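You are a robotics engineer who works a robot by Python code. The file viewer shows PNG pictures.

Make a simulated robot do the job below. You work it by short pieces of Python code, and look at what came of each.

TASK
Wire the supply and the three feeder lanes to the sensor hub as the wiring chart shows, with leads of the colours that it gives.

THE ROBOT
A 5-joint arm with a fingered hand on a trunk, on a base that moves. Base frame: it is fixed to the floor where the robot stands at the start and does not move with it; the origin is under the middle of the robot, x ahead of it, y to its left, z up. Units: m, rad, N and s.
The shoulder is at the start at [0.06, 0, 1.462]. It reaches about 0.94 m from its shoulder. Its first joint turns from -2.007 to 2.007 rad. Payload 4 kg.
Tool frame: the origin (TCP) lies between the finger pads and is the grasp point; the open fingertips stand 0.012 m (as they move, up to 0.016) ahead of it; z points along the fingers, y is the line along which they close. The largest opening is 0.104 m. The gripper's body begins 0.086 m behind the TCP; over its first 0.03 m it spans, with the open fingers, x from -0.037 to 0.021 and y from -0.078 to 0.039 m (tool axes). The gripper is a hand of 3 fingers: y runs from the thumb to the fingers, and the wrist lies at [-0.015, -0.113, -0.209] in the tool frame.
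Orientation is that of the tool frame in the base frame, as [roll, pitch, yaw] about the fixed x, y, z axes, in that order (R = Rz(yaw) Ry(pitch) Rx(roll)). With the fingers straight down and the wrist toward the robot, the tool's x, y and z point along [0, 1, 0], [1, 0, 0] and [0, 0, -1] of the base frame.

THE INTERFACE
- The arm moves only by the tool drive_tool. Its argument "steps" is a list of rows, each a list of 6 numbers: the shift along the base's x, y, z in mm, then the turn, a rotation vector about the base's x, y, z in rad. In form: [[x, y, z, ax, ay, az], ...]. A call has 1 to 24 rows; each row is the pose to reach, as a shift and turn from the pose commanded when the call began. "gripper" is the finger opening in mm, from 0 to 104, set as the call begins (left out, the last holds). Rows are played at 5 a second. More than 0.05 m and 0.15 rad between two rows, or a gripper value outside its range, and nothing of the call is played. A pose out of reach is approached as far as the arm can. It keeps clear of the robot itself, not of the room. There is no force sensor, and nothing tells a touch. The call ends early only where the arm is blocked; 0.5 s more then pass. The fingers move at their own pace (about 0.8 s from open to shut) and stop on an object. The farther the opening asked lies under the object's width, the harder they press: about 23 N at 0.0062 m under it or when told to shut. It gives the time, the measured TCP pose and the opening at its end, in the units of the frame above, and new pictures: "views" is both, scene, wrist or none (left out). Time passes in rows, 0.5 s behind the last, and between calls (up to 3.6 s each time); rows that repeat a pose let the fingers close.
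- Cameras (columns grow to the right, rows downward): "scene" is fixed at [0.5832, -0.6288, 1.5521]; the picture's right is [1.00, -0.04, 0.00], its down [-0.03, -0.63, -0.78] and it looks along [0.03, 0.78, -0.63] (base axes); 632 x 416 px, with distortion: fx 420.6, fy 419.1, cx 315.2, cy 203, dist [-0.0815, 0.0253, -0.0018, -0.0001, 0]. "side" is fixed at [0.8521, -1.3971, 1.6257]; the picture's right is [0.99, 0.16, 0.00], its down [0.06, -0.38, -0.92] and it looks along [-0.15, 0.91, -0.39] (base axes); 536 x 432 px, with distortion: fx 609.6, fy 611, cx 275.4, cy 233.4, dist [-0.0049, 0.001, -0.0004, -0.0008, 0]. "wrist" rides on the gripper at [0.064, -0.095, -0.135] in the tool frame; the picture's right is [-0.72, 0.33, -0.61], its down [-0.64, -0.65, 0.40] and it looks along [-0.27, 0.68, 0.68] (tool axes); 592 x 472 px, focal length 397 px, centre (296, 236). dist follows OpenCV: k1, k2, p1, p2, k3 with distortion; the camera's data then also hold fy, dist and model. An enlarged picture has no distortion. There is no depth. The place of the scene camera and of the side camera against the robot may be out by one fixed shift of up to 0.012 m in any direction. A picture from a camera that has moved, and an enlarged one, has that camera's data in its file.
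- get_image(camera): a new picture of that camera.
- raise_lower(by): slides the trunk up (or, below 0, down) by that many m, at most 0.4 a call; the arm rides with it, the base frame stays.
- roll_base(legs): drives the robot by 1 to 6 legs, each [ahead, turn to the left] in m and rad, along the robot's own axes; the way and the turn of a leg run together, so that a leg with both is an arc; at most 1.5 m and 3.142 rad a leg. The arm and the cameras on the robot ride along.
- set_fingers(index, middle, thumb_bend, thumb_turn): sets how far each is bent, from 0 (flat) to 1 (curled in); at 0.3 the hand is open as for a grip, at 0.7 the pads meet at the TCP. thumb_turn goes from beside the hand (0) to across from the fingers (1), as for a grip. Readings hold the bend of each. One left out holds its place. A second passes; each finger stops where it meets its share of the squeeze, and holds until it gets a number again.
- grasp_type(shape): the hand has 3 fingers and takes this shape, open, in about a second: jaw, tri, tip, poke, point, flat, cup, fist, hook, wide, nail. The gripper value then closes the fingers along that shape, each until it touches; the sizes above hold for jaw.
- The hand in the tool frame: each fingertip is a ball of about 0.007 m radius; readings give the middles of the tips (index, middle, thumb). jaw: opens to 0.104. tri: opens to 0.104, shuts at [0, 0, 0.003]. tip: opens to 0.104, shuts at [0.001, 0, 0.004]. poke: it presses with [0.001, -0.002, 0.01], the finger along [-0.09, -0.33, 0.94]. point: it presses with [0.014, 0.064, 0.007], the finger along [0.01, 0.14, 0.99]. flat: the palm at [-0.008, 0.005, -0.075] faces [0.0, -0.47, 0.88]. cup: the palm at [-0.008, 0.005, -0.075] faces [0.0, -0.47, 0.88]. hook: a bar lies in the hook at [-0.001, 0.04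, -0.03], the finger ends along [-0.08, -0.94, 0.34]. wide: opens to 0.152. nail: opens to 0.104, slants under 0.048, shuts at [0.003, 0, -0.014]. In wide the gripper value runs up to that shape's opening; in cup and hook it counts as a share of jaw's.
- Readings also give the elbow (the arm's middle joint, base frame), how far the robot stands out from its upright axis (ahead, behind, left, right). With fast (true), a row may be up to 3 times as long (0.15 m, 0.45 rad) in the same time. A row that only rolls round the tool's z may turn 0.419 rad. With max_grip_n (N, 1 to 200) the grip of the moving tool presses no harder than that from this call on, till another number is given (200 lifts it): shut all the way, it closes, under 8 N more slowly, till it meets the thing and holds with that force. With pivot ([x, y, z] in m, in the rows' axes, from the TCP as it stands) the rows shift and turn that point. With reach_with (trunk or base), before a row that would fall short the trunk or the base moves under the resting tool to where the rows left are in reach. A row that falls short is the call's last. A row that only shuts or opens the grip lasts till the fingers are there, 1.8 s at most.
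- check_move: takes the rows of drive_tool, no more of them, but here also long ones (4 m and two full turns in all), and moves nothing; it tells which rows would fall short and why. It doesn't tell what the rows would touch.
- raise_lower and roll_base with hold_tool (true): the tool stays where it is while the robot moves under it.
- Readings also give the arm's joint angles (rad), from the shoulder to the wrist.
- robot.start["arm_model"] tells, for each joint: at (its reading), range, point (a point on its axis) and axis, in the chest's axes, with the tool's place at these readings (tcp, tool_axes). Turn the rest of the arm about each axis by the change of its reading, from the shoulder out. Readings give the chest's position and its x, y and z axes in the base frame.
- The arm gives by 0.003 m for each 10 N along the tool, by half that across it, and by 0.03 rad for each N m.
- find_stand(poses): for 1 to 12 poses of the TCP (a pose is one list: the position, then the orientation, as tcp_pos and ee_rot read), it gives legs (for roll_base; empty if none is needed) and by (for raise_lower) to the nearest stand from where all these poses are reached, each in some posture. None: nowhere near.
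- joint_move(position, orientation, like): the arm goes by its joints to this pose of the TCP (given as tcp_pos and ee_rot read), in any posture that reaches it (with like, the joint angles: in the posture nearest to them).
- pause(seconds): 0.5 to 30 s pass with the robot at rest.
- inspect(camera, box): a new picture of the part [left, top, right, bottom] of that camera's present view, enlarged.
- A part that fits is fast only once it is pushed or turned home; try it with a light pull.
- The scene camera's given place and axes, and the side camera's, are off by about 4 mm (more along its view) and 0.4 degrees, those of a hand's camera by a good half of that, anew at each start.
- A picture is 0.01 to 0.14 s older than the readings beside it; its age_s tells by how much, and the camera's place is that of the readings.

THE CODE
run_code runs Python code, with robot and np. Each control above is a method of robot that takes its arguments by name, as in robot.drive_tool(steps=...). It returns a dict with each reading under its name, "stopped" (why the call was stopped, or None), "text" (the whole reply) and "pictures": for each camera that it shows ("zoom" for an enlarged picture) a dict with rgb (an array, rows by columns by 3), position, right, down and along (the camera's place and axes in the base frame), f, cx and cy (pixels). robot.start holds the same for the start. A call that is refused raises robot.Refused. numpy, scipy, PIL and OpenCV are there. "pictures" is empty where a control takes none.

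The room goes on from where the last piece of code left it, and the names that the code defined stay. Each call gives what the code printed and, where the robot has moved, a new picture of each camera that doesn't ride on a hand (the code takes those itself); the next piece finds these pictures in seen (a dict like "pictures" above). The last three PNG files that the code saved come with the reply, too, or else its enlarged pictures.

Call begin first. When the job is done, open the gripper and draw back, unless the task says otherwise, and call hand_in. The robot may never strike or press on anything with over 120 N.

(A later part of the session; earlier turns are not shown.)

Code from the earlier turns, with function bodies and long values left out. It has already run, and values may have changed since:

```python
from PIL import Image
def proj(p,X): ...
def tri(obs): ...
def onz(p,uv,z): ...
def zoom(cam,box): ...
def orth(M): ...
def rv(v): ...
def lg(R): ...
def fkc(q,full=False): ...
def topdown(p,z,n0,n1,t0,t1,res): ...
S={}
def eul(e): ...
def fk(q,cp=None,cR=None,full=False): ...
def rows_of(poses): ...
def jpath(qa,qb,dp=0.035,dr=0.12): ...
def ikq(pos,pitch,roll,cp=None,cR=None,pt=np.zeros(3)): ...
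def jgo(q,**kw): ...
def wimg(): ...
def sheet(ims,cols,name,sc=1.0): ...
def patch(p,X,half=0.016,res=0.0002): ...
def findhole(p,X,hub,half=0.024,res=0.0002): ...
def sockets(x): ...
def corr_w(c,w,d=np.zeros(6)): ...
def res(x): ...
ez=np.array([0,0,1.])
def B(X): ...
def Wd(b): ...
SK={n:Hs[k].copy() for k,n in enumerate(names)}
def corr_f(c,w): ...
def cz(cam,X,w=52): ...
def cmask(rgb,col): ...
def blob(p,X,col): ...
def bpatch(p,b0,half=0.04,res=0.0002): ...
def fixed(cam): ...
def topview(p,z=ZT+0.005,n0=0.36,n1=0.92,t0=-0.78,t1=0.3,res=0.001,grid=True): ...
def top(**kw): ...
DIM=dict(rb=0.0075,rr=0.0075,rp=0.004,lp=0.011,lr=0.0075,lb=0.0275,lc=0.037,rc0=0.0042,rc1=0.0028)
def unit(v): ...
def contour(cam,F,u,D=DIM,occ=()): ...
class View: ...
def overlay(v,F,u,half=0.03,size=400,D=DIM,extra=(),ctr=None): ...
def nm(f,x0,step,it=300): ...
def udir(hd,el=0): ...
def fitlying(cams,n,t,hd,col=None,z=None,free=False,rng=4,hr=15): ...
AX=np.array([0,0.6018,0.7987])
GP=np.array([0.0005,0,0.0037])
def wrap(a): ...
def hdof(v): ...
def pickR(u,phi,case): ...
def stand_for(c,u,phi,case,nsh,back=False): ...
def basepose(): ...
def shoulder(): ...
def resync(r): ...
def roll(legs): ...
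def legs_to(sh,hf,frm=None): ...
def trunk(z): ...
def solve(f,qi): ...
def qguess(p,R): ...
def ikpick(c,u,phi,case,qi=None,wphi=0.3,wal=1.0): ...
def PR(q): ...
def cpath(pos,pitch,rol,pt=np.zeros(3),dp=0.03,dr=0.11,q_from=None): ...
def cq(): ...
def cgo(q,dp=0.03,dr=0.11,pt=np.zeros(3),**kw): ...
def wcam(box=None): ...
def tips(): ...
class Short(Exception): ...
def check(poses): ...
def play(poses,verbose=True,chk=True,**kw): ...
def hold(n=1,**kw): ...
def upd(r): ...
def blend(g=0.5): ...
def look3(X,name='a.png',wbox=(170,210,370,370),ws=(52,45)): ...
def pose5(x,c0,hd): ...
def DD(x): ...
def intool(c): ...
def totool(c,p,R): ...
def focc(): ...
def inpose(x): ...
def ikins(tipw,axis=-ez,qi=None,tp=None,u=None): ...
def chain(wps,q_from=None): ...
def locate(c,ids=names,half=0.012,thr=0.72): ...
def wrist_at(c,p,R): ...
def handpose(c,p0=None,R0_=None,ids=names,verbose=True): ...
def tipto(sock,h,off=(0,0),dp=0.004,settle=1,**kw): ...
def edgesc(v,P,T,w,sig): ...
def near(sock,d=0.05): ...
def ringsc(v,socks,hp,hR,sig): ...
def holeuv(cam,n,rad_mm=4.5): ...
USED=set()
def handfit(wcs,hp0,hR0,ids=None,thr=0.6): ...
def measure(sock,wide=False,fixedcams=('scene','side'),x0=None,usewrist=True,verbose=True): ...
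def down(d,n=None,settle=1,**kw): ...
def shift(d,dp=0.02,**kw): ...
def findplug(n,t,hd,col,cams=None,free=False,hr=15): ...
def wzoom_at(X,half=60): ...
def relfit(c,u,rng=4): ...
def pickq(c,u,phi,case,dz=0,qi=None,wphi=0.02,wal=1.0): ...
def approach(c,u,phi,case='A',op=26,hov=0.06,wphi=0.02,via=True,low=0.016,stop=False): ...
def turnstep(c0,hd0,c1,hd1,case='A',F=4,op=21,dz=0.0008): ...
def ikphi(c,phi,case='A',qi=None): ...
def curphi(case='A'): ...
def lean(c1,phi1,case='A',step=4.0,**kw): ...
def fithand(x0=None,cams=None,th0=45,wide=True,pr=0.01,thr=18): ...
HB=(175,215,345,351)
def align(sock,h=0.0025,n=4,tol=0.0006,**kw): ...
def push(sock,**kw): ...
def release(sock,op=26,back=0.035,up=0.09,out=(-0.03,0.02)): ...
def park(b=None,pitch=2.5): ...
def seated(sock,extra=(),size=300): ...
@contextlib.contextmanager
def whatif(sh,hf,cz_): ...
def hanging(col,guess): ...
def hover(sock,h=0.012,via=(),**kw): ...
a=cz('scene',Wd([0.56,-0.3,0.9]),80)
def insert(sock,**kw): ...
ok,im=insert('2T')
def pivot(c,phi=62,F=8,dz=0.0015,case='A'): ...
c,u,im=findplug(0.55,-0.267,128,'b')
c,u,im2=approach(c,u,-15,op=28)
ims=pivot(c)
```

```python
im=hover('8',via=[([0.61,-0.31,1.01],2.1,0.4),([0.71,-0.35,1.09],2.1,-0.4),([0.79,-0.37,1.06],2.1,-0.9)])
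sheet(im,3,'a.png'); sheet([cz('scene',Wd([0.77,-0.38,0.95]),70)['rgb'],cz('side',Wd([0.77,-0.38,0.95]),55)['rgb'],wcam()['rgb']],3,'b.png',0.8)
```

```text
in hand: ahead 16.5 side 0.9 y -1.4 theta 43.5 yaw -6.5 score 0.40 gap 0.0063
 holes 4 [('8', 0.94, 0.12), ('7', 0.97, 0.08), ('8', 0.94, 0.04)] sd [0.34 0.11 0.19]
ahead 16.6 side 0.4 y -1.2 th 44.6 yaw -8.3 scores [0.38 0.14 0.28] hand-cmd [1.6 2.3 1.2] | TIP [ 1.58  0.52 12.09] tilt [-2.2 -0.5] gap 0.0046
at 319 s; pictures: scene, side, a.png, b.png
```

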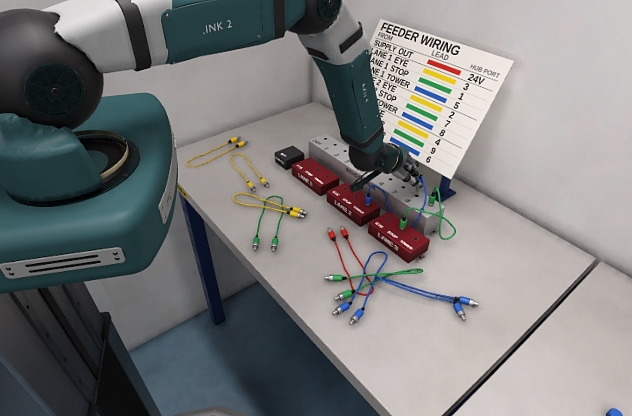

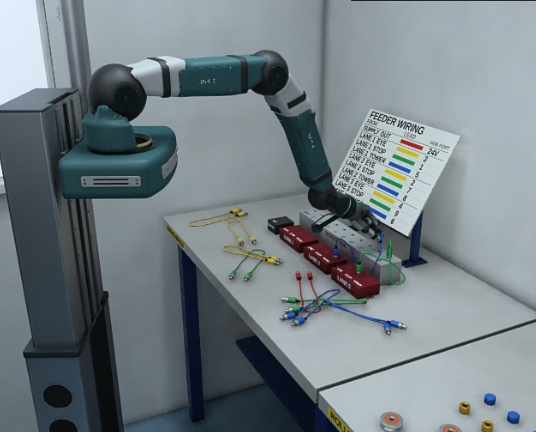

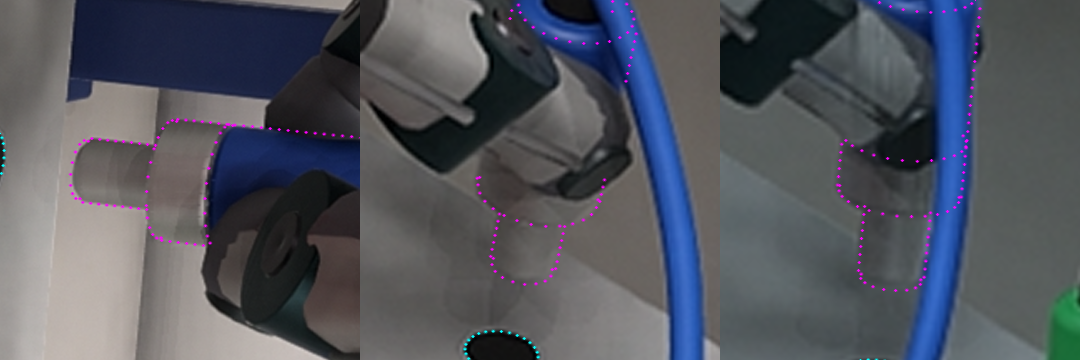

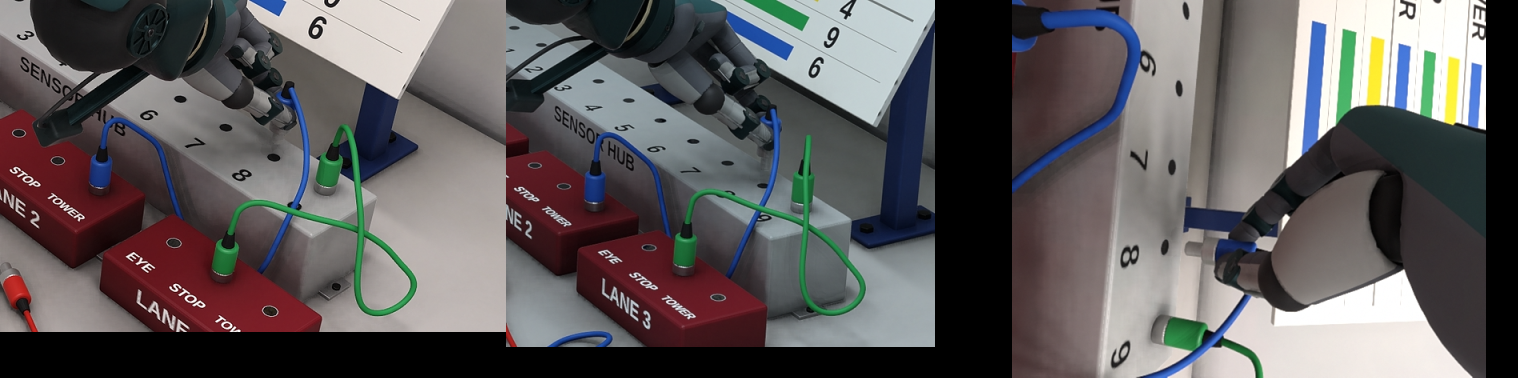

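```python
print(tips())
ok,im=insert('8'); sheet(im,6 if len(im)==6 else 3,'b.png',0.7)
if ok:
    release('8'); park(); seated('8'); Image.fromarray(top()).save('a.png')
```

```text
[[ 0.001   0.0089  0.0048]
 [-0.0089 -0.0019 -0.0594]
 [-0.0001 -0.0097  0.0033]]
 holes 4 [('8', 0.8, 0.06), ('7', 0.97, 0.03), ('8', 0.81, 0.12)] sd [0.39 0.11 0.17]
ahead 16.2 side 0.5 y -1.4 th 44.8 yaw -8.2 scores [0.37 0.16 0.25] hand-cmd [0.8 2.3 1.2] | TIP [-1.11  0.09  2.95] tilt [-0.1  0.2] gap 0.0046
 holes 4 [('8', 0.77, 0.06), ('7', 0.97, 0.07), ('8', 0.77, 0.09)] sd [0.36 0.11 0.16]
ahead 16.3 side 0.6 y -1.5 th 44.8 yaw -8.2 scores [0.36 0.17 0.25] hand-cmd [0.9 1.7 0.6] | TIP [-0.07 -0.45  1.71] tilt [0.  0.1] gap 0.0046
 holes 3 [('7', 0.98, 1.39), ('8', 0.64, 0.04)] sd [0.38 0.12 0.17]
ahead 17.1 side -1.3 y 0.4 th 37.5 yaw -4.4 scores [0.28 0.13 0.22] hand-cmd [-3.5  0.5  4.3] | TIP [ 1.22 -3.2  -1.67] tilt [ 7.7 -2.5] gap 0.0041
lag 2.3
NOT ENTERED
t 323.8 pB [ 0.8141 -0.366   0.9603] err mm [-1.4 -0.2  0.6] rot [ 0.001  0.004 -0.002] q [-0.525  1.447  1.347 -0.726 -0.913] gap 0.0037 cz 1.4187
inserted False
at 324 s; pictures: scene, side, b.png
```

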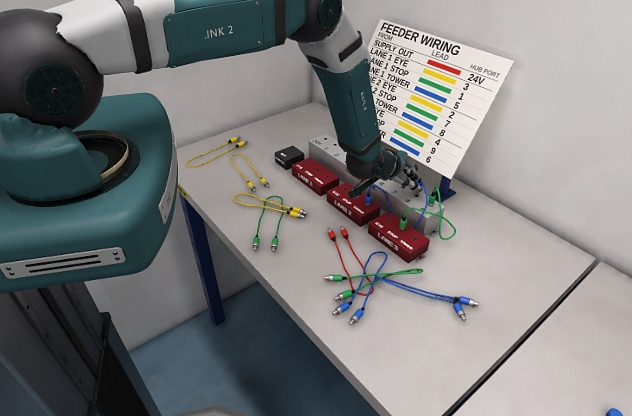

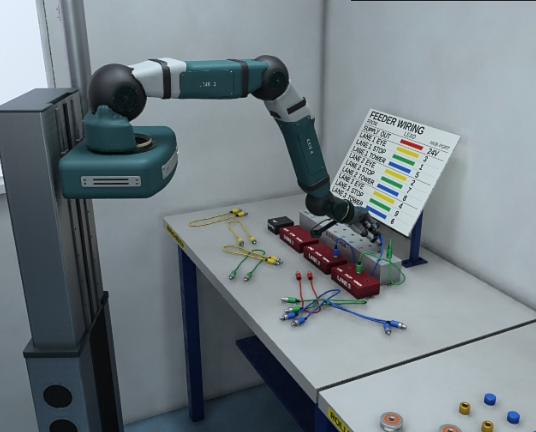

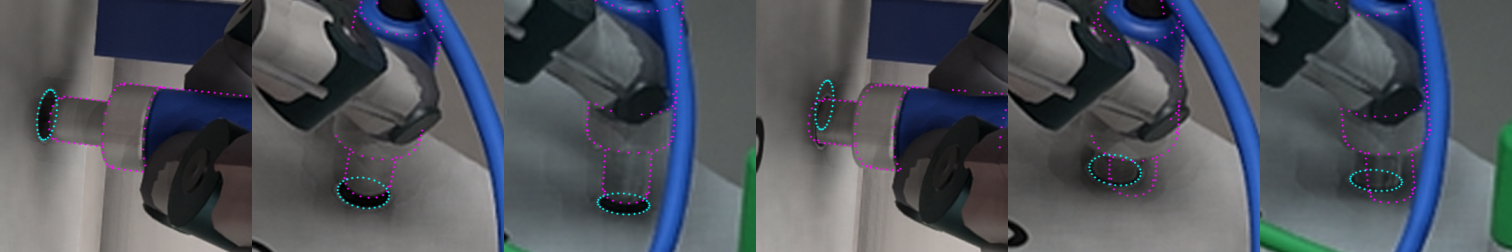

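```python
def push(sock,**kw):
    h=S['tw'][2]-SK[sock][2]; l0=S['p'][2]-S['pc'][2]; hx=S['hx'].copy(); b0=S['bias'].copy(); S['bias']=S['nb'].copy()
    down(h+0.0075,verbose=False); USED.add(sock)
    try:
        S['bias']=S['bias']+[0,0,0.0015]; im=measure(sock,**kw); e=B(S['tw']-SK[sock]); print('lag %.1f'%((S['p'][2]-S['pc'][2]-l0)*1000)); S['bias']=S['bias']-[0,0,0.0015]
        if e[2]>-0.0022:
            print('NOT ENTERED'); down(-0.0105); S['hx']=hx; return False,im
        down(0.0128,settle=2,verbose=False); lag=S['p'][2]-S['pc'][2]; im=measure(sock,**kw); e=B(S['tw']-SK[sock]); print('lag %.1f'%((lag-l0)*1000)); tot=0
        while e[2]>-0.0106 and tot<0.0035:
            down(0.002,settle=2,verbose=False); tot+=0.002; lag=S['p'][2]-S['pc'][2]; im=measure(sock,**kw); e=B(S['tw']-SK[sock]); print('lag %.1f'%((lag-l0)*1000))
        down(-max(lag-l0-0.001,0.001),verbose=False)
        return e[2]<-0.0104,im
    finally: USED.discard(sock)
S['hx']=np.array([16.3,0.6,-1.5,44.8/3,-8.2/3]); S['bias']=Wd([0.001,0.002,0.001])
im=measure('8',wide=True); print(tips())
ok,im=insert('8'); sheet(im,6 if len(im)==6 else 3,'b.png',0.7)
if ok:
    release('8'); park(); seated('8'); Image.fromarray(top()).save('a.png')
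```

```text
holes 4 [('8', 0.9, 0.16), ('7', 0.96, 0.09), ('8', 0.9, 0.08)] sd [0.46 0.13 0.22]
ahead 17.3 side -0.1 y -1.1 th 45.7 yaw -5.8 scores [0.34 0.16 0.22] hand-cmd [1.1 1.5 2. ] | TIP [0.34 0.11 4.44] tilt [1.1 2.5] gap 0.0037
[[ 0.0009  0.0075  0.0035]
 [-0.008  -0.0019 -0.0594]
 [-0.0004 -0.0097  0.0021]]
 holes 4 [('8', 0.82, 0.1), ('7', 0.98, 0.04), ('8', 0.84, 0.15)] sd [0.48 0.13 0.23]
ahead 17.2 side -0.0 y -1.2 th 45.6 yaw -5.7 scores [0.34 0.18 0.22] hand-cmd [1.1 1.4 2. ] | TIP [-0.03 -0.01  2.56] tilt [ 0.3 -0.1] gap 0.0037
 holes 2 [('7', 0.95, 0.02)] sd [0.63 0.17 0.27]
ahead 16.5 side 0.6 y 0.1 th 46.3 yaw -4.3 scores [0.23 0.15 0.22] hand-cmd [0.9 2.1 2.9] | TIP [ 1.22  3.69 -5.7 ] tilt [0.7 1.4] gap 0.0039
lag 1.3
 holes 2 [('7', 0.96, 0.03)] sd [0.65 0.17 0.26]
ahead 14.7 side 1.0 y 0.1 th 50.3 yaw -8.9 scores [0.22 0.15 0.18] hand-cmd [ 2.   2.5 11.3] | TIP [ 0.9   3.56 -6.59] tilt [-4.6  1. ] gap 0.0036
lag 8.8
 holes 2 [('7', 0.93, 0.03)] sd [0.69 0.18 0.26]
ahead 13.9 side 1.1 y -0.6 th 50.9 yaw -10.1 scores [0.21 0.14 0.19] hand-cmd [ 1.9  2.8 11.2] | TIP [ 0.94  3.37 -6.86] tilt [-5.7  0.5] gap 0.0032
lag 9.0
 holes 2 [('7', 0.94, 0.02)] sd [0.65 0.17 0.25]
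ahead 13.4 side 0.6 y -0.3 th 53.6 yaw -12.6 scores [0.2  0.14 0.18] hand-cmd [ 0.6  2.8 12.7] | TIP [-1.32  3.19 -6.69] tilt [-9.2  0.4] gap 0.0035
lag 10.0
inserted False
at 331 s; pictures: scene, side, b.png
```

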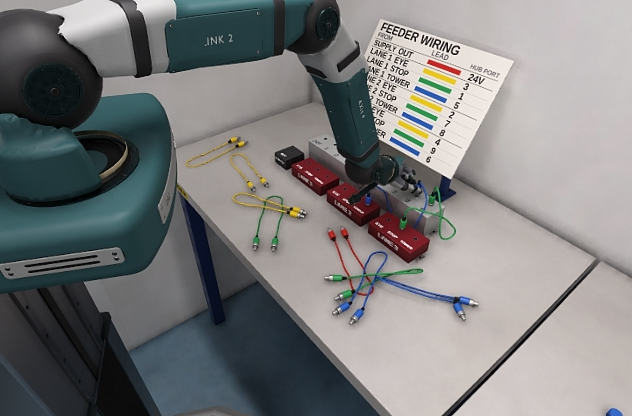

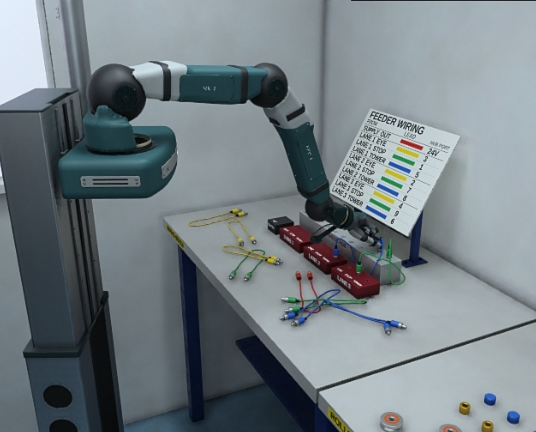

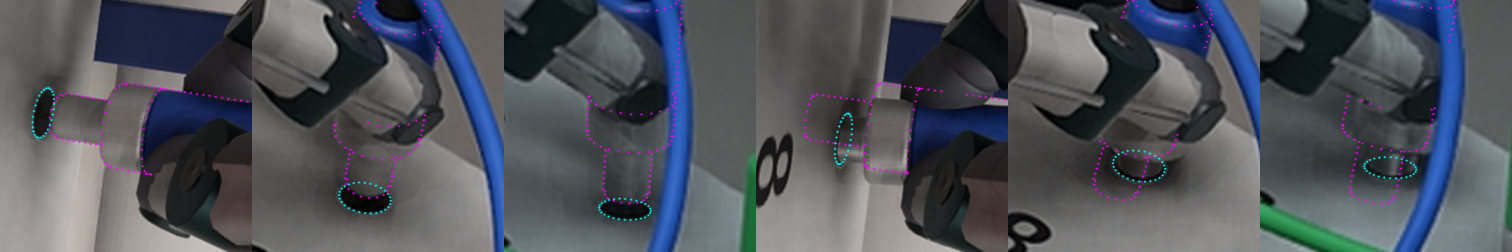

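```python
print(tips(),S['r']['bend'],B(S['p']-S['pc'])); X=SK['8']+[0,0,0.015]
sheet([wcam((190,240,350,368))['rgb'],cz('scene',X,52)['rgb'][20:400,126:506],cz('side',X,45)['rgb'][:,68:468]],3,'a.png',0.9)
def seatview(sock):
    hp0=S['p']+S['bias']; wz=wcam(HB); hp,hR,C,info=handfit([wcam()],hp0,S['R']); return wrist_at(wz,hp,hR)
USED.add('8'); sheet(seated('8',[seatview('8')]),3,'b.png'); USED.discard('8')
```

```text
[[ 0.0015  0.0098  0.0038]
 [-0.0077 -0.0019 -0.0577]
 [-0.0058 -0.0073  0.0005]] [0.68, 1.0, 0.68, 1.0] [-0.0004  0.0005  0.0047]
8 collar gap mm 4.91 tilt -7.8 -3.2 score 0.21
at 331 s; pictures: a.png, b.png
```

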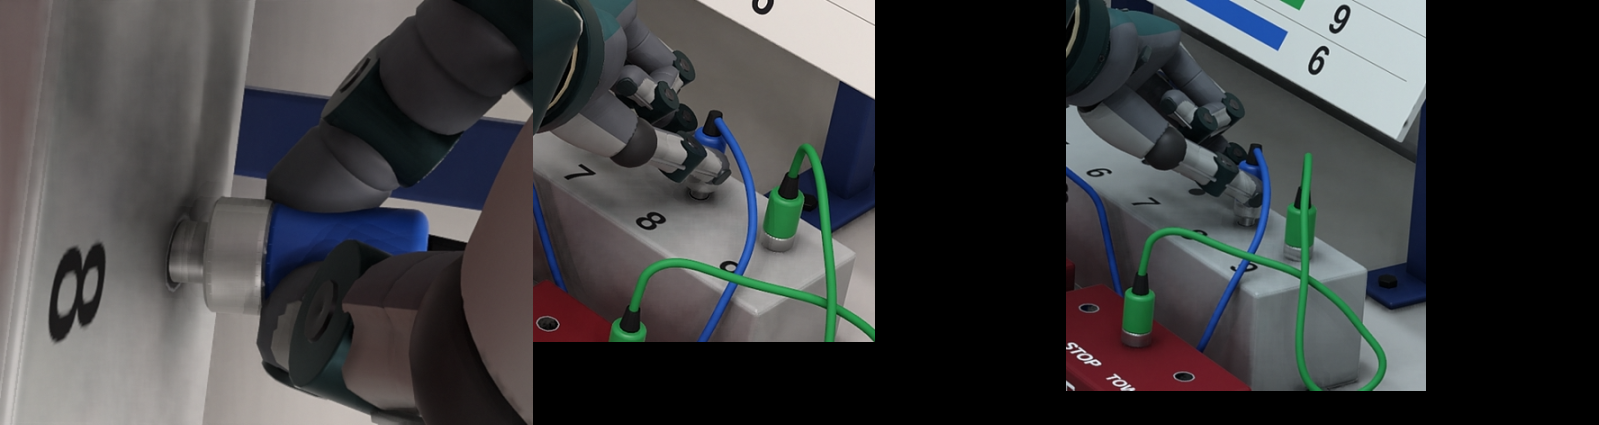

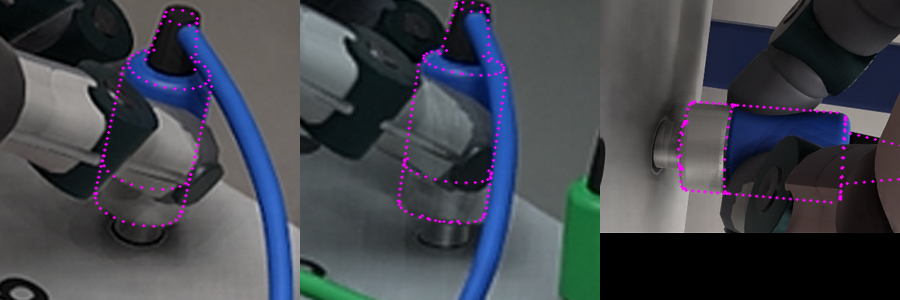

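```python
def seated(sock,extra=(),size=300,gaps=(0,1.3,2.6,4,5.5),tl=(-1,0,1),occ=(),fixedcams=('scene','side')):
    X=SK[sock]; V=[View(c,X,occ) for c in [cz(k,X+[0,0,.015]) for k in fixedcams]+list(extra)]
    def pose(x): u=unit(-ez+Wd([x[1],x[2],0])*0.05); return X-u*x[0]*1e-3+Wd([x[3],x[4],0])*1e-3,u
    D=dict(DIM,lp=0.0011); f=lambda x,s:-sum(v.score(*pose(x),s,D) for v in V)+0.04*(x[3]**2+x[4]**2)
    g=[np.array([a,b,c,0,0]) for a in gaps for b in tl for c in tl]
    x,fv=min([nm(lambda x:f(x,0.3),g[i],[.5,.5,.5,.2,.2],200) for i in np.argsort([f(x,0.5) for x in g])[:4]],key=lambda b:b[1])
    S['sF'],S['su']=pose(x); S['sgap']=x[0]
    print(sock,'collar gap mm %.2f tilt %.1f %.1f off %.1f %.1f score %.2f'%(x[0],np.degrees(x[1]*.05),np.degrees(x[2]*.05),x[3],x[4],-fv/len(V))); return [overlay(v,*pose(x),size=size,D=D,half=0.026) for v in V]
def seatw(sock,gaps=(0,1.3,2.6,4,5.5,7),**kw):
    had=sock in USED; USED.add(sock)
    wz=wcam(HB); hp,hR,C,info=handfit([wcam(),wcam((60,120,340,344))],S['p']+S['bias'],S['R']); S['hp'],S['hR']=hp,hR
    if not had: USED.discard(sock)
    im=seated(sock,[wrist_at(wz,hp,hR)],gaps=gaps,tl=(-2.4,-1.2,0,1.2,2.4),occ=[(hp+hR@a,r) for a,r in focc()],**kw)
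    t_=tips(); print(' holes',len(info),'hand-cmd',np.round(B(hp-S['pc'])*1000,1),'tips',np.round(t_[[0,2]]*1000,1).tolist()); return im
hold(2,gripper=27); hold(1); im=seatw('8'); sheet(im,3,'a.png')
```

```text
8 collar gap mm 5.21 tilt -5.2 -2.0 off 0.1 0.2 score 0.32
 holes 3 hand-cmd [0.9 2.1 1.7] tips [[-0.1, 20.5, 3.6], [-0.9, -20.9, 3.3]]
at 333 s; pictures: scene, side, a.png
```

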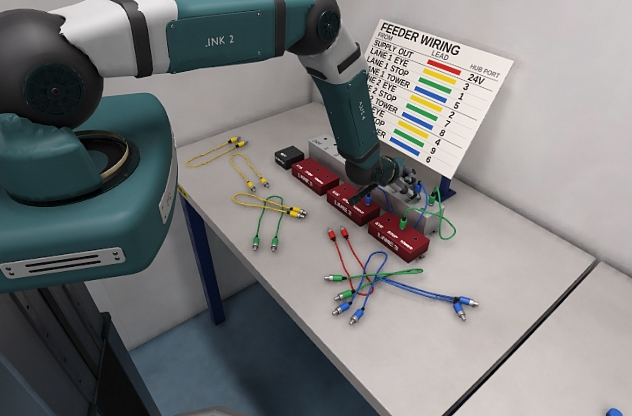

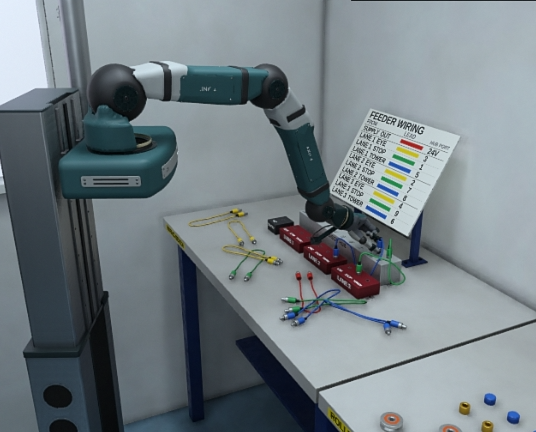

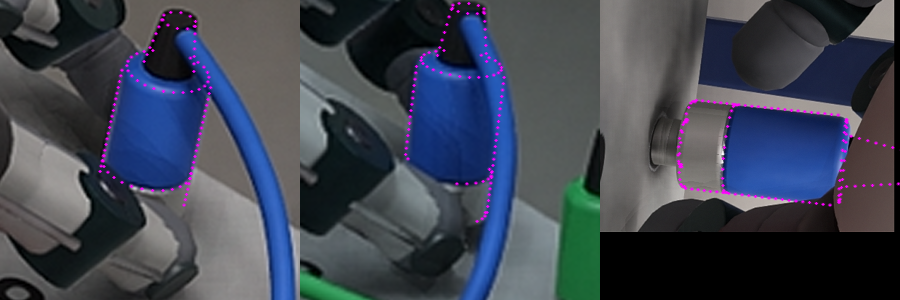

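```python
GPC=GP+np.array([-0.0007,-0.0012,0.0007])
def regrip(sock,ahead=0.0175):
    S['bias']=S['hp']-S['pc']; th=np.radians(40); tgt=S['sF']-S['su']*ahead-S['bias']
    q=ikins(tgt,axis=-ez,qi=cq(),tp=GPC,u=np.array([np.sin(th),0,np.cos(th)])); cgo(q,dp=0.004,dr=0.05,pt=GPC,verbose=False); hold(3,gripper=0,max_grip_n=30)
def upright(sock,gain=1.0):
    d=S['su']*(0.017+S['sgap']*1e-3+0.004)*gain; d[2]=0; shift(d,verbose=False); return d
regrip('8'); ims=seatw('8'); upright('8'); ims=seatw('8')
down(0.006,verbose=False); ims2=seatw('8'); sheet(ims+ims2,6,'a.png',0.8)
```

```text
8 collar gap mm 5.23 tilt -4.3 -0.8 off 0.1 -0.2 score 0.24
 holes 3 hand-cmd [0.6 1.9 1.8] tips [[0.9, 10.0, 3.9], [1.1, -12.4, 1.5]]
8 collar gap mm 5.42 tilt -1.3 1.0 off -0.2 -0.3 score 0.23
 holes 3 hand-cmd [1.3 2.2 1.6] tips [[0.9, 10.0, 3.9], [1.0, -13.1, 2.2]]
8 collar gap mm 4.68 tilt -3.9 -0.6 off -0.0 -0.3 score 0.23
 holes 3 hand-cmd [1.3 2.9 5.7] tips [[1.8, 8.4, 3.8], [-0.2, -11.3, 2.2]]
at 337 s; pictures: scene, side, a.png
```

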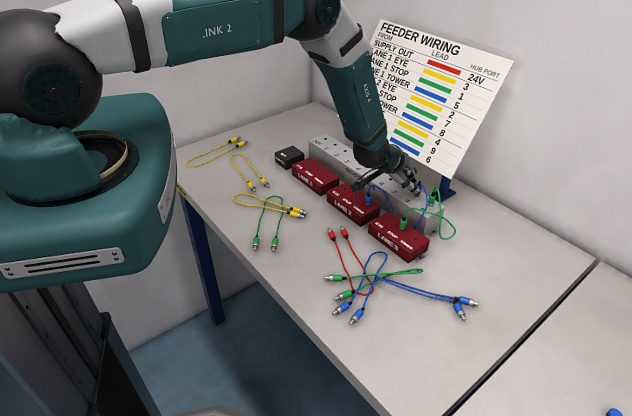

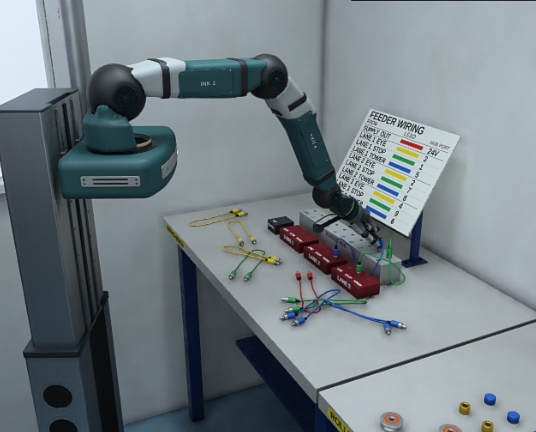

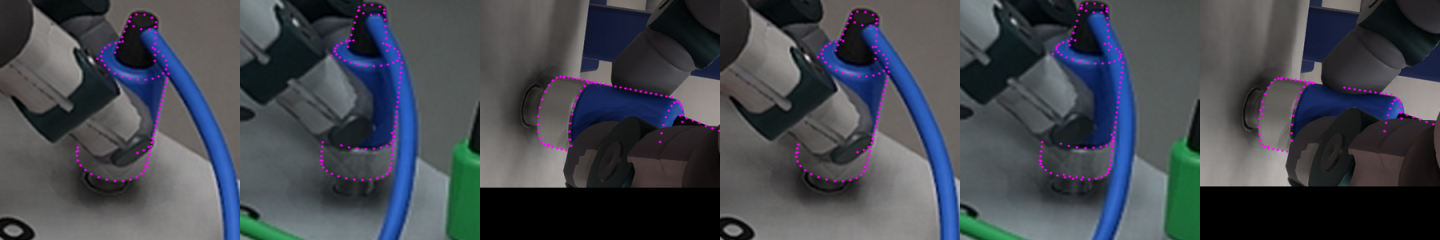

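```python
def armdir(): a=S['Rc']@AX; return unit([a[0],a[1],0])
upright('8',1.2); ims=seatw('8')
shift(-0.004*ez-0.001*armdir(),dp=0.002,verbose=False); hold(1); ims2=seatw('8'); sheet(ims+ims2,6,'a.png',0.8)
```

```text
8 collar gap mm 4.42 tilt -2.0 -0.0 off -0.2 -0.3 score 0.23
 holes 3 hand-cmd [2.3 2.9 5.5] tips [[1.8, 8.4, 3.8], [-0.2, -11.3, 2.2]]
8 collar gap mm 0.64 tilt 1.3 -2.6 off -0.3 -0.1 score 0.22
 holes 4 hand-cmd [2.6 4.  5. ] tips [[1.8, 8.4, 3.8], [-0.2, -11.3, 2.2]]
at 339 s; pictures: scene, side, a.png
```

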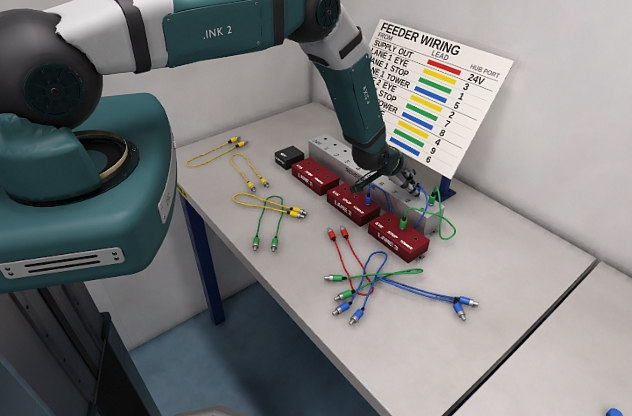

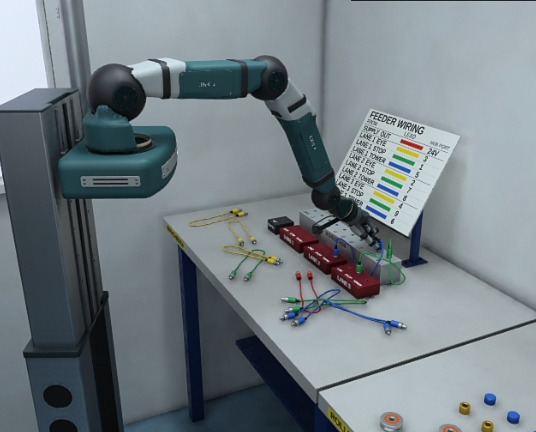

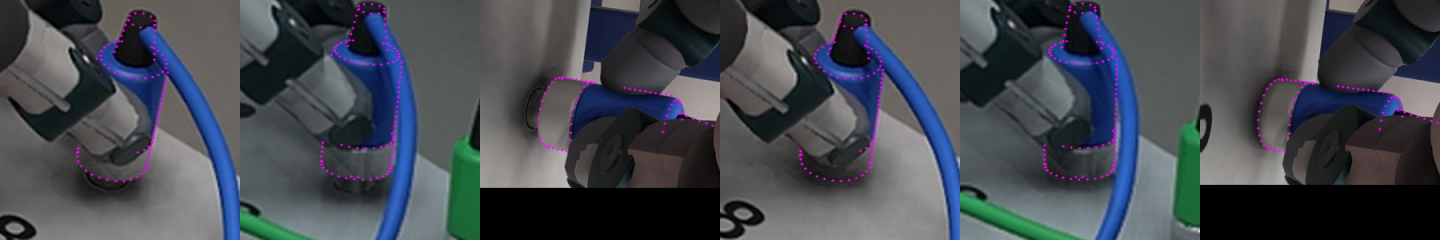

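```python
upright('8',0.8); down(0.0025,settle=2,verbose=False); ims=seatw('8'); down(-0.005,verbose=False)
release('8'); park(); im=seated('8'); Image.fromarray(top()).save('a.png')
sheet([cz('scene',Wd([0.78,-0.36,0.94]),52)['rgb'],cz('side',Wd([0.78,-0.36,0.94]),45)['rgb']],2,'b.png')
```

```text
8 collar gap mm 0.11 tilt 0.9 -0.1 off -0.1 -0.1 score 0.22
 holes 3 hand-cmd [2.7 4.  6.8] tips [[1.4, 9.0, 4.2], [-0.2, -11.3, 2.2]]
8 collar gap mm 1.11 tilt 0.4 4.0 off 0.1 -0.1 score 0.40
at 349 s; pictures: scene, side, a.png, b.png
```

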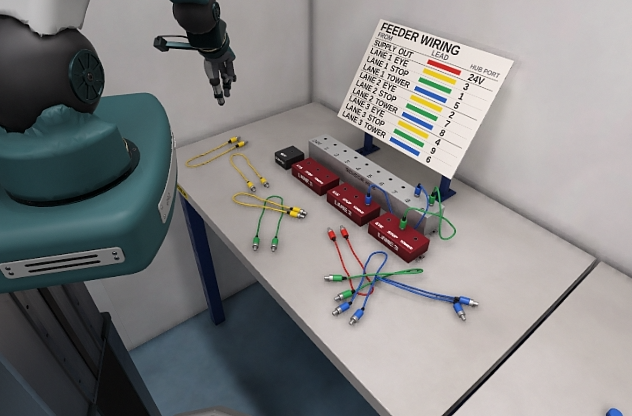

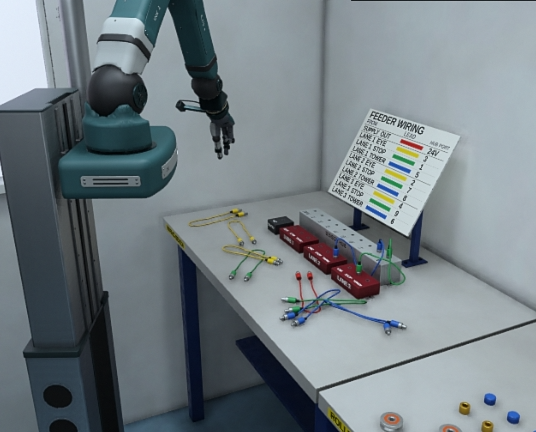

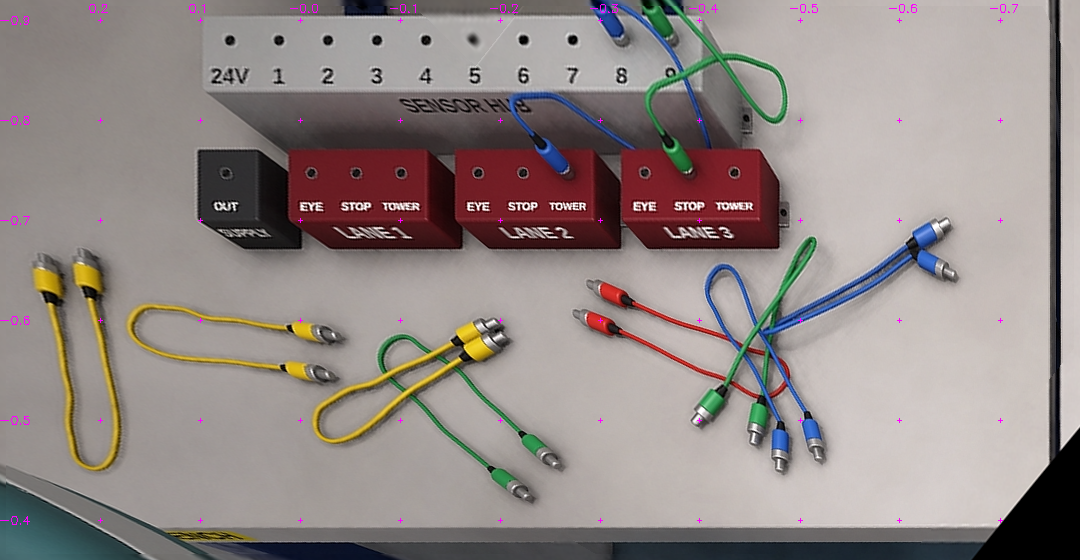

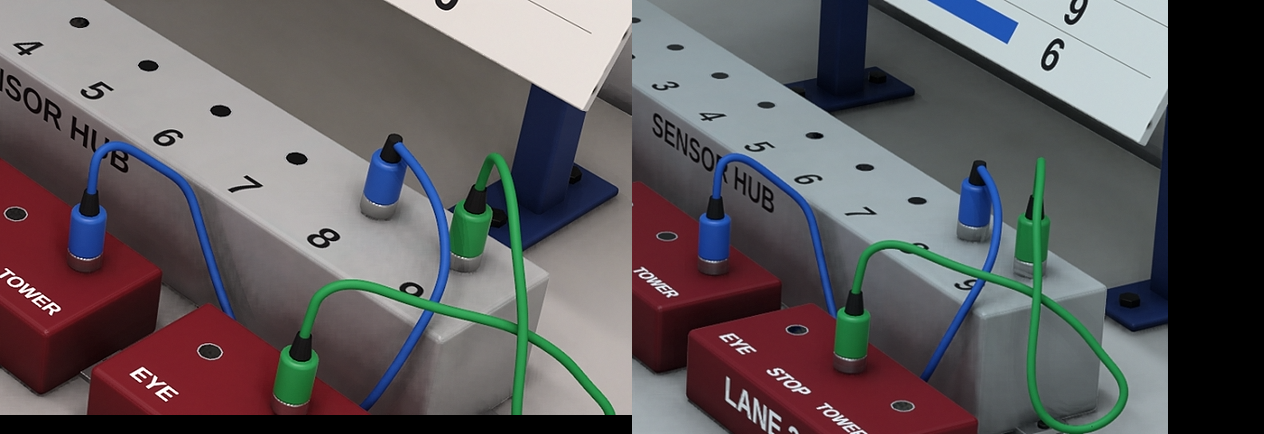

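```python
c,u,im=findplug(0.513,-0.41,147,'g')
trunk(1.46); roll(legs_to([0.11,-0.56],-25)); S['bias']=np.array([0,0,0.001])
c,u,im2=approach(c,u,-28,op=26)
sheet(im+[im2,cz('side',c,45)['rgb'][36:396]],4,'a.png',0.8)
```

```text
plug centre [ 0.5191 -0.4112  0.868 ] hd 139.9 el 0.0 score 0.53
base [ 0.0523 -0.5365] hd -26.7 shoulder [ 0.1079 -0.5623  1.4601]
{'poserr': 0.0, 'hderr': 0.0, 'alpha': 0.0, 'phi': -24.0}
 wrist sees offset [-0.7 -2.1  0.1] score 0.51
t 364.3 pB [ 0.5182 -0.4111  0.8719] err mm [0.7 1.5 1. ] rot [ 0.006 -0.003 -0.002] q [-0.838  1.567  1.787 -0.972 -0.642] gap 0.0266 cz 1.4603
{'poserr': 0.0, 'hderr': 0.0, 'alpha': 0.0, 'phi': -24.3} gap 0.0266
at 364 s; pictures: scene, side, a.png
```

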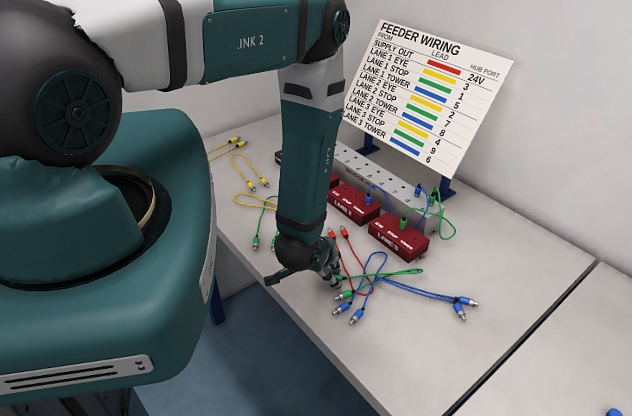

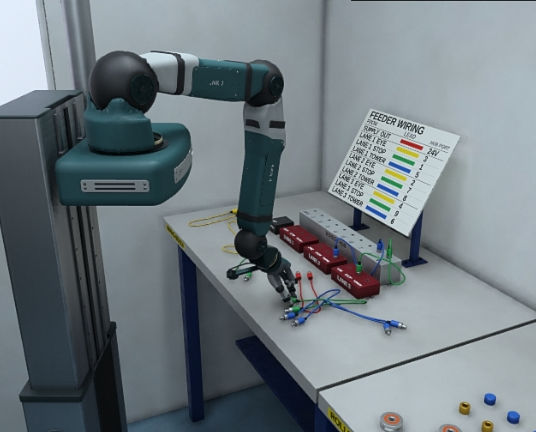

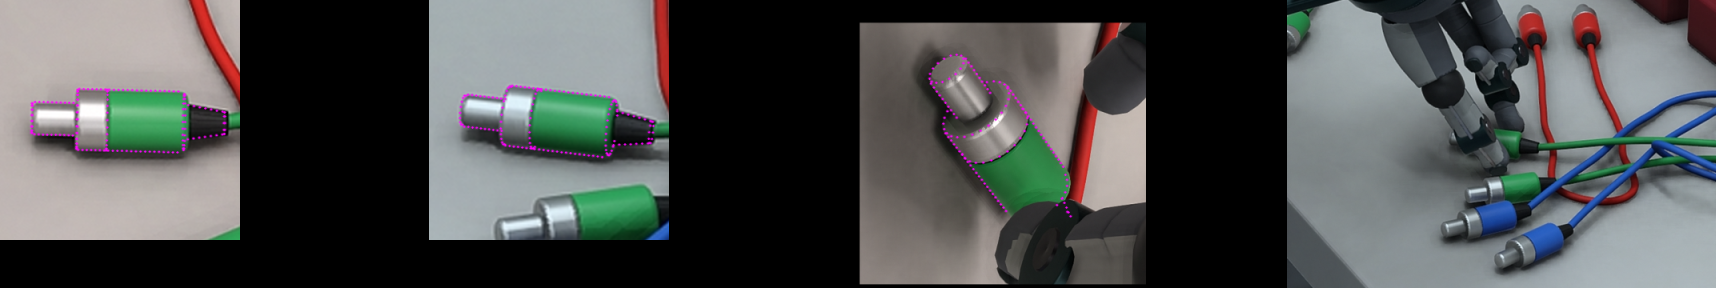

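```python
def pivot(c,tow=(),phi=62,F=6,dz=0.0015):
    hold(4,gripper=0,max_grip_n=F); ims=fithand(th0=90-curphi(),thr=6); th=S['hx'][3]*3; print(tips()[[0,2]].ravel())
    cc=c+[0,0,dz-S['bias'][2]]
    for d,ph in tow: cc=cc+Wd([d[0],d[1],0]); lean(cc,ph,verbose=False)
    if not tow or tow[-1][1]!=phi: lean(cc,phi,verbose=False)
    print(tips()[[0,2]].ravel()); hold(3,gripper=0,max_grip_n=30); ims+=fithand(th0=min(th,90-phi+16),thr=12); print(tips()[[0,2]].ravel()); return ims
ims=pivot(c,tow=[((-0.02,0.033),5),((0.012,0.05),62)]); shift([0,0,0.04],dp=0.015,verbose=False)
sheet(ims+[cz('side',S['p'],60)['rgb'][50:380]],3,'a.png',0.9)
```

```text
in hand: ahead 19.3 side -1.9 y -0.3 theta 115.9 yaw -0.6 score 0.51 gap 0.0071
[ 0.      0.0126  0.0045 -0.0001 -0.0124  0.0036]
[ 0.001   0.0102  0.005   0.0008 -0.0122  0.0026]
in hand: ahead 16.6 side 1.8 y -1.4 theta 36.2 yaw -3.0 score 0.41 gap 0.0053
[ 0.0014  0.0108  0.0041  0.001  -0.0114  0.0032]
at 374 s; pictures: scene, side, a.png
```

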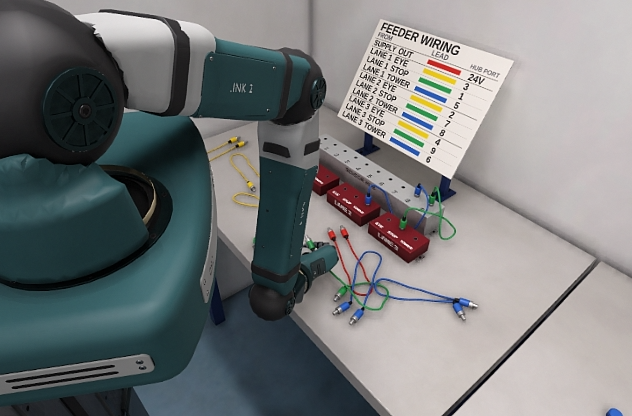

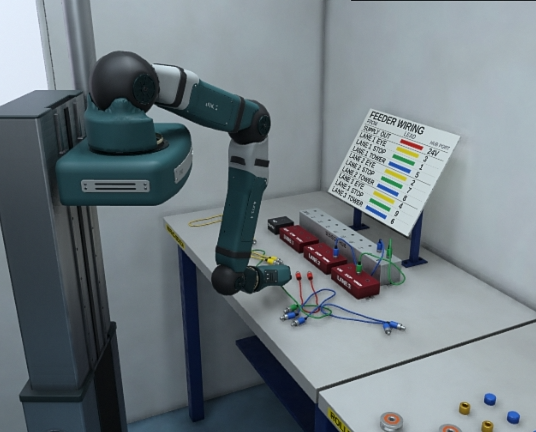

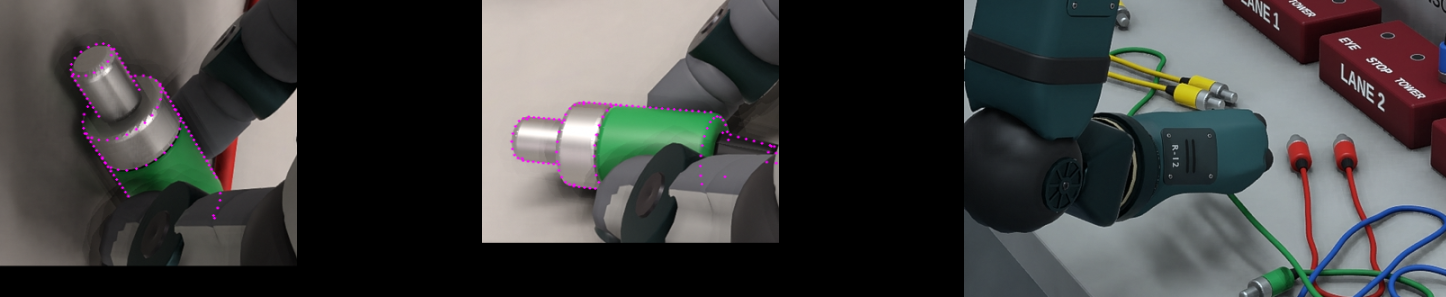

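```python
cc=c+Wd([-0.008,0.083,0])
lean(cc+[0,0,0.02],52,verbose=False); lean(cc+[0,0,0.0005-S['bias'][2]],52,verbose=False)
hold(2,gripper=22); uu=unit(S['Rc'][:,2]*[1,1,0]); c2,u2,sc_,ima=relfit(cc,uu); print(hdof(uu),hdof(u2))
sheet([ima],1,'a.png')
```

```text
wrist sees offset [-1.8  0.3 11.1] score 0.07
68.65163279816916 79.75244640732043
at 377 s; pictures: scene, side, a.png
```

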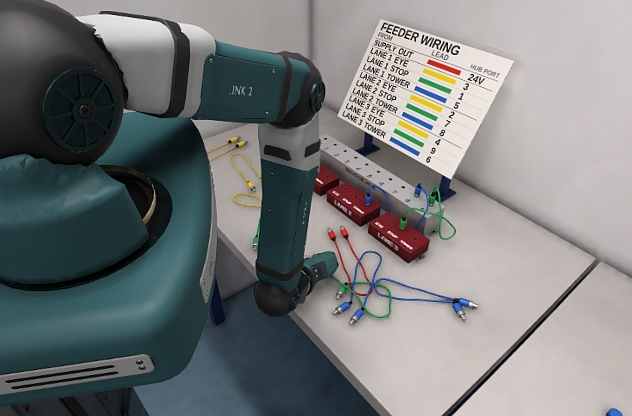

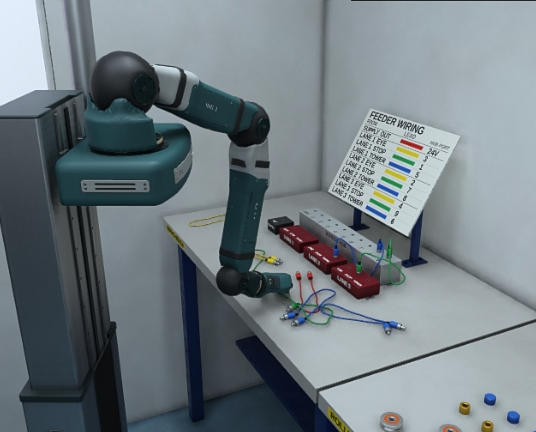

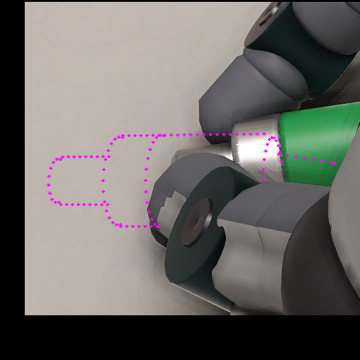

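```python
hold(1,gripper=30); shift(np.array([0,0,0.014])-0.022*uu,dp=0.008,verbose=False); blend(0.3)
X=cc-0.022*uu; wz=wzoom_at(X,75); c,u,im=fitlying([wrist_at(wz,S['pc']+[0,0,0.001],S['Rc'])],*B(X)[:2],82,None,rng=8,hr=22); sheet(im+[wz['rgb']],2,'a.png',0.7)
```

```text
plug centre [ 0.5104 -0.3521  0.868 ] hd 92.2 el 0.0 score 0.53
at 380 s; pictures: scene, side, a.png
```

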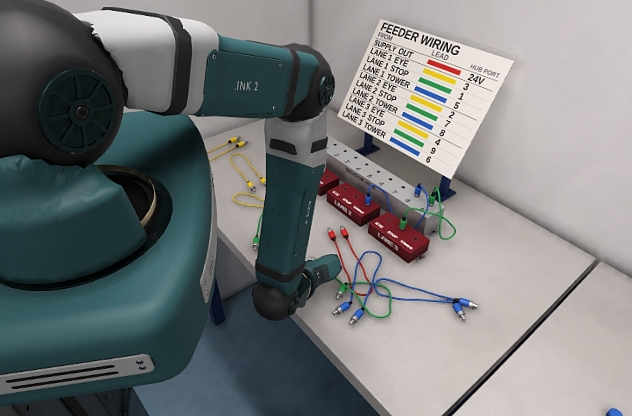

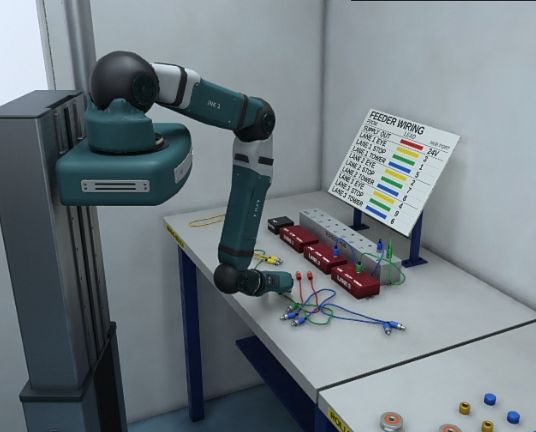

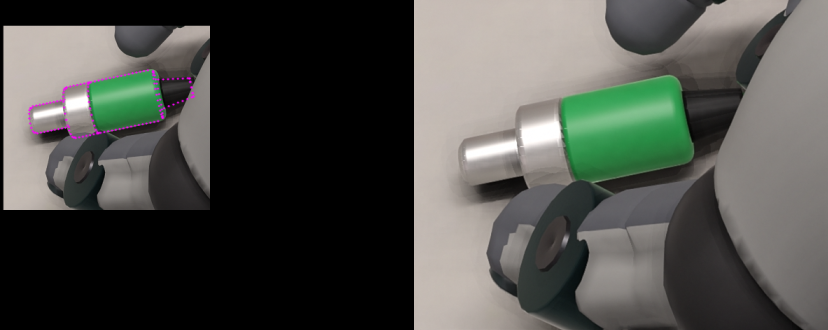

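```python
lean(c+[0,0,0.014],47,verbose=False); lean(c+[0,0,0.0003-0.001],47,verbose=False); print(hdof(S['Rc'][:,2]))
hold(3,gripper=0,max_grip_n=30); ims=fithand(th0=43,thr=9,pr=0.003); print(tips()[[0,2]].ravel())
shift([0,0,0.04],dp=0.015,verbose=False); ims+=fithand(S['hx'],thr=6,pr=0.003)
sheet(ims+[cz('scene',Wd([0.54,-0.47,0.87]),70)['rgb'][40:370]],3,'a.png',0.9)
```

```text
68.28125411854732
in hand: ahead 16.7 side -0.1 y -1.1 theta 40.6 yaw -7.8 score 0.41 gap 0.0212
[ 0.0004  0.0108  0.0026  0.0019 -0.0121  0.0005]
in hand: ahead 17.0 side -2.1 y -0.7 theta 40.6 yaw -9.0 score 0.45 gap 0.017
at 384 s; pictures: scene, side, a.png
```

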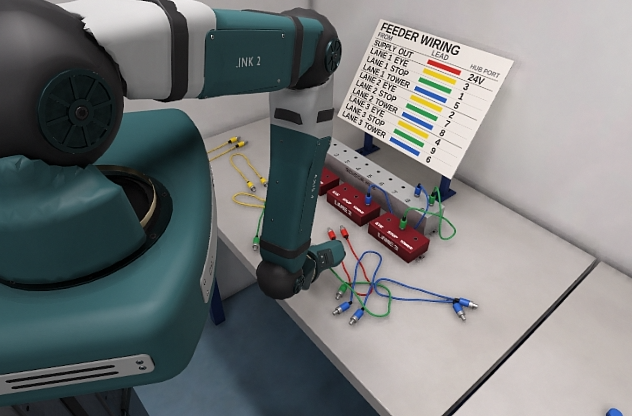

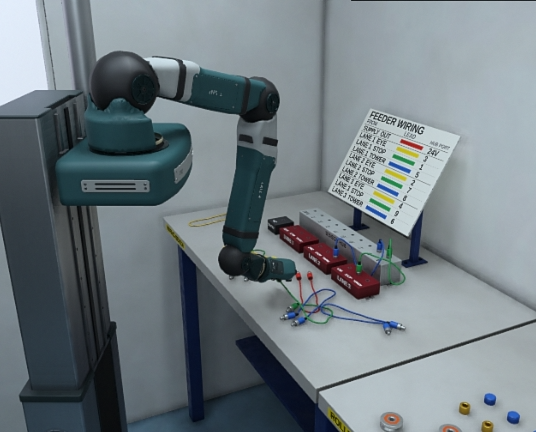

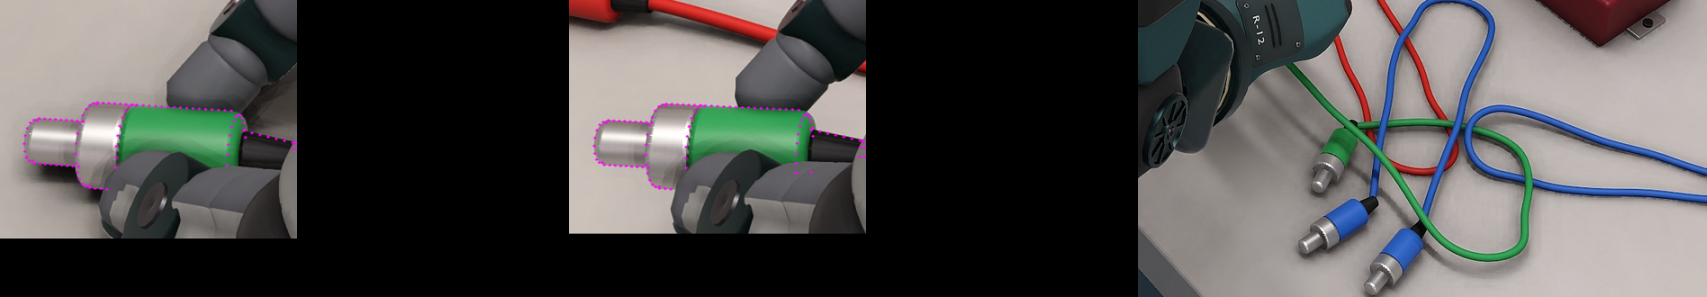

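```python
play(chain([([0.54,-0.42,1.0],2.15,0.4),([0.60,-0.54,1.08],2.2,-0.4),([0.66,-0.64,1.12],2.2,-0.85,0.02)]),verbose=False); a=cz('scene',Wd([0.57,-0.52,0.9]),90)
play(chain([([0.69,-0.68,1.17],2.2,-0.85,0.012),([0.64,-0.60,1.25],2.3,-0.85,0.015)])); a2=cz('scene',Wd([0.57,-0.52,0.9]),90)
sheet([a['rgb'],a2['rgb']],2,'a.png',0.8)
```

```text
t 392.4 pB [ 0.6405 -0.5992  1.2498] err mm [ 0.5  0.8 -0.2] rot [ 0.001 -0.003  0.002] q [-0.428  0.508  2.199 -0.412 -0.85 ] gap 0.0123 cz 1.4588
at 393 s; pictures: scene, side, a.png
```

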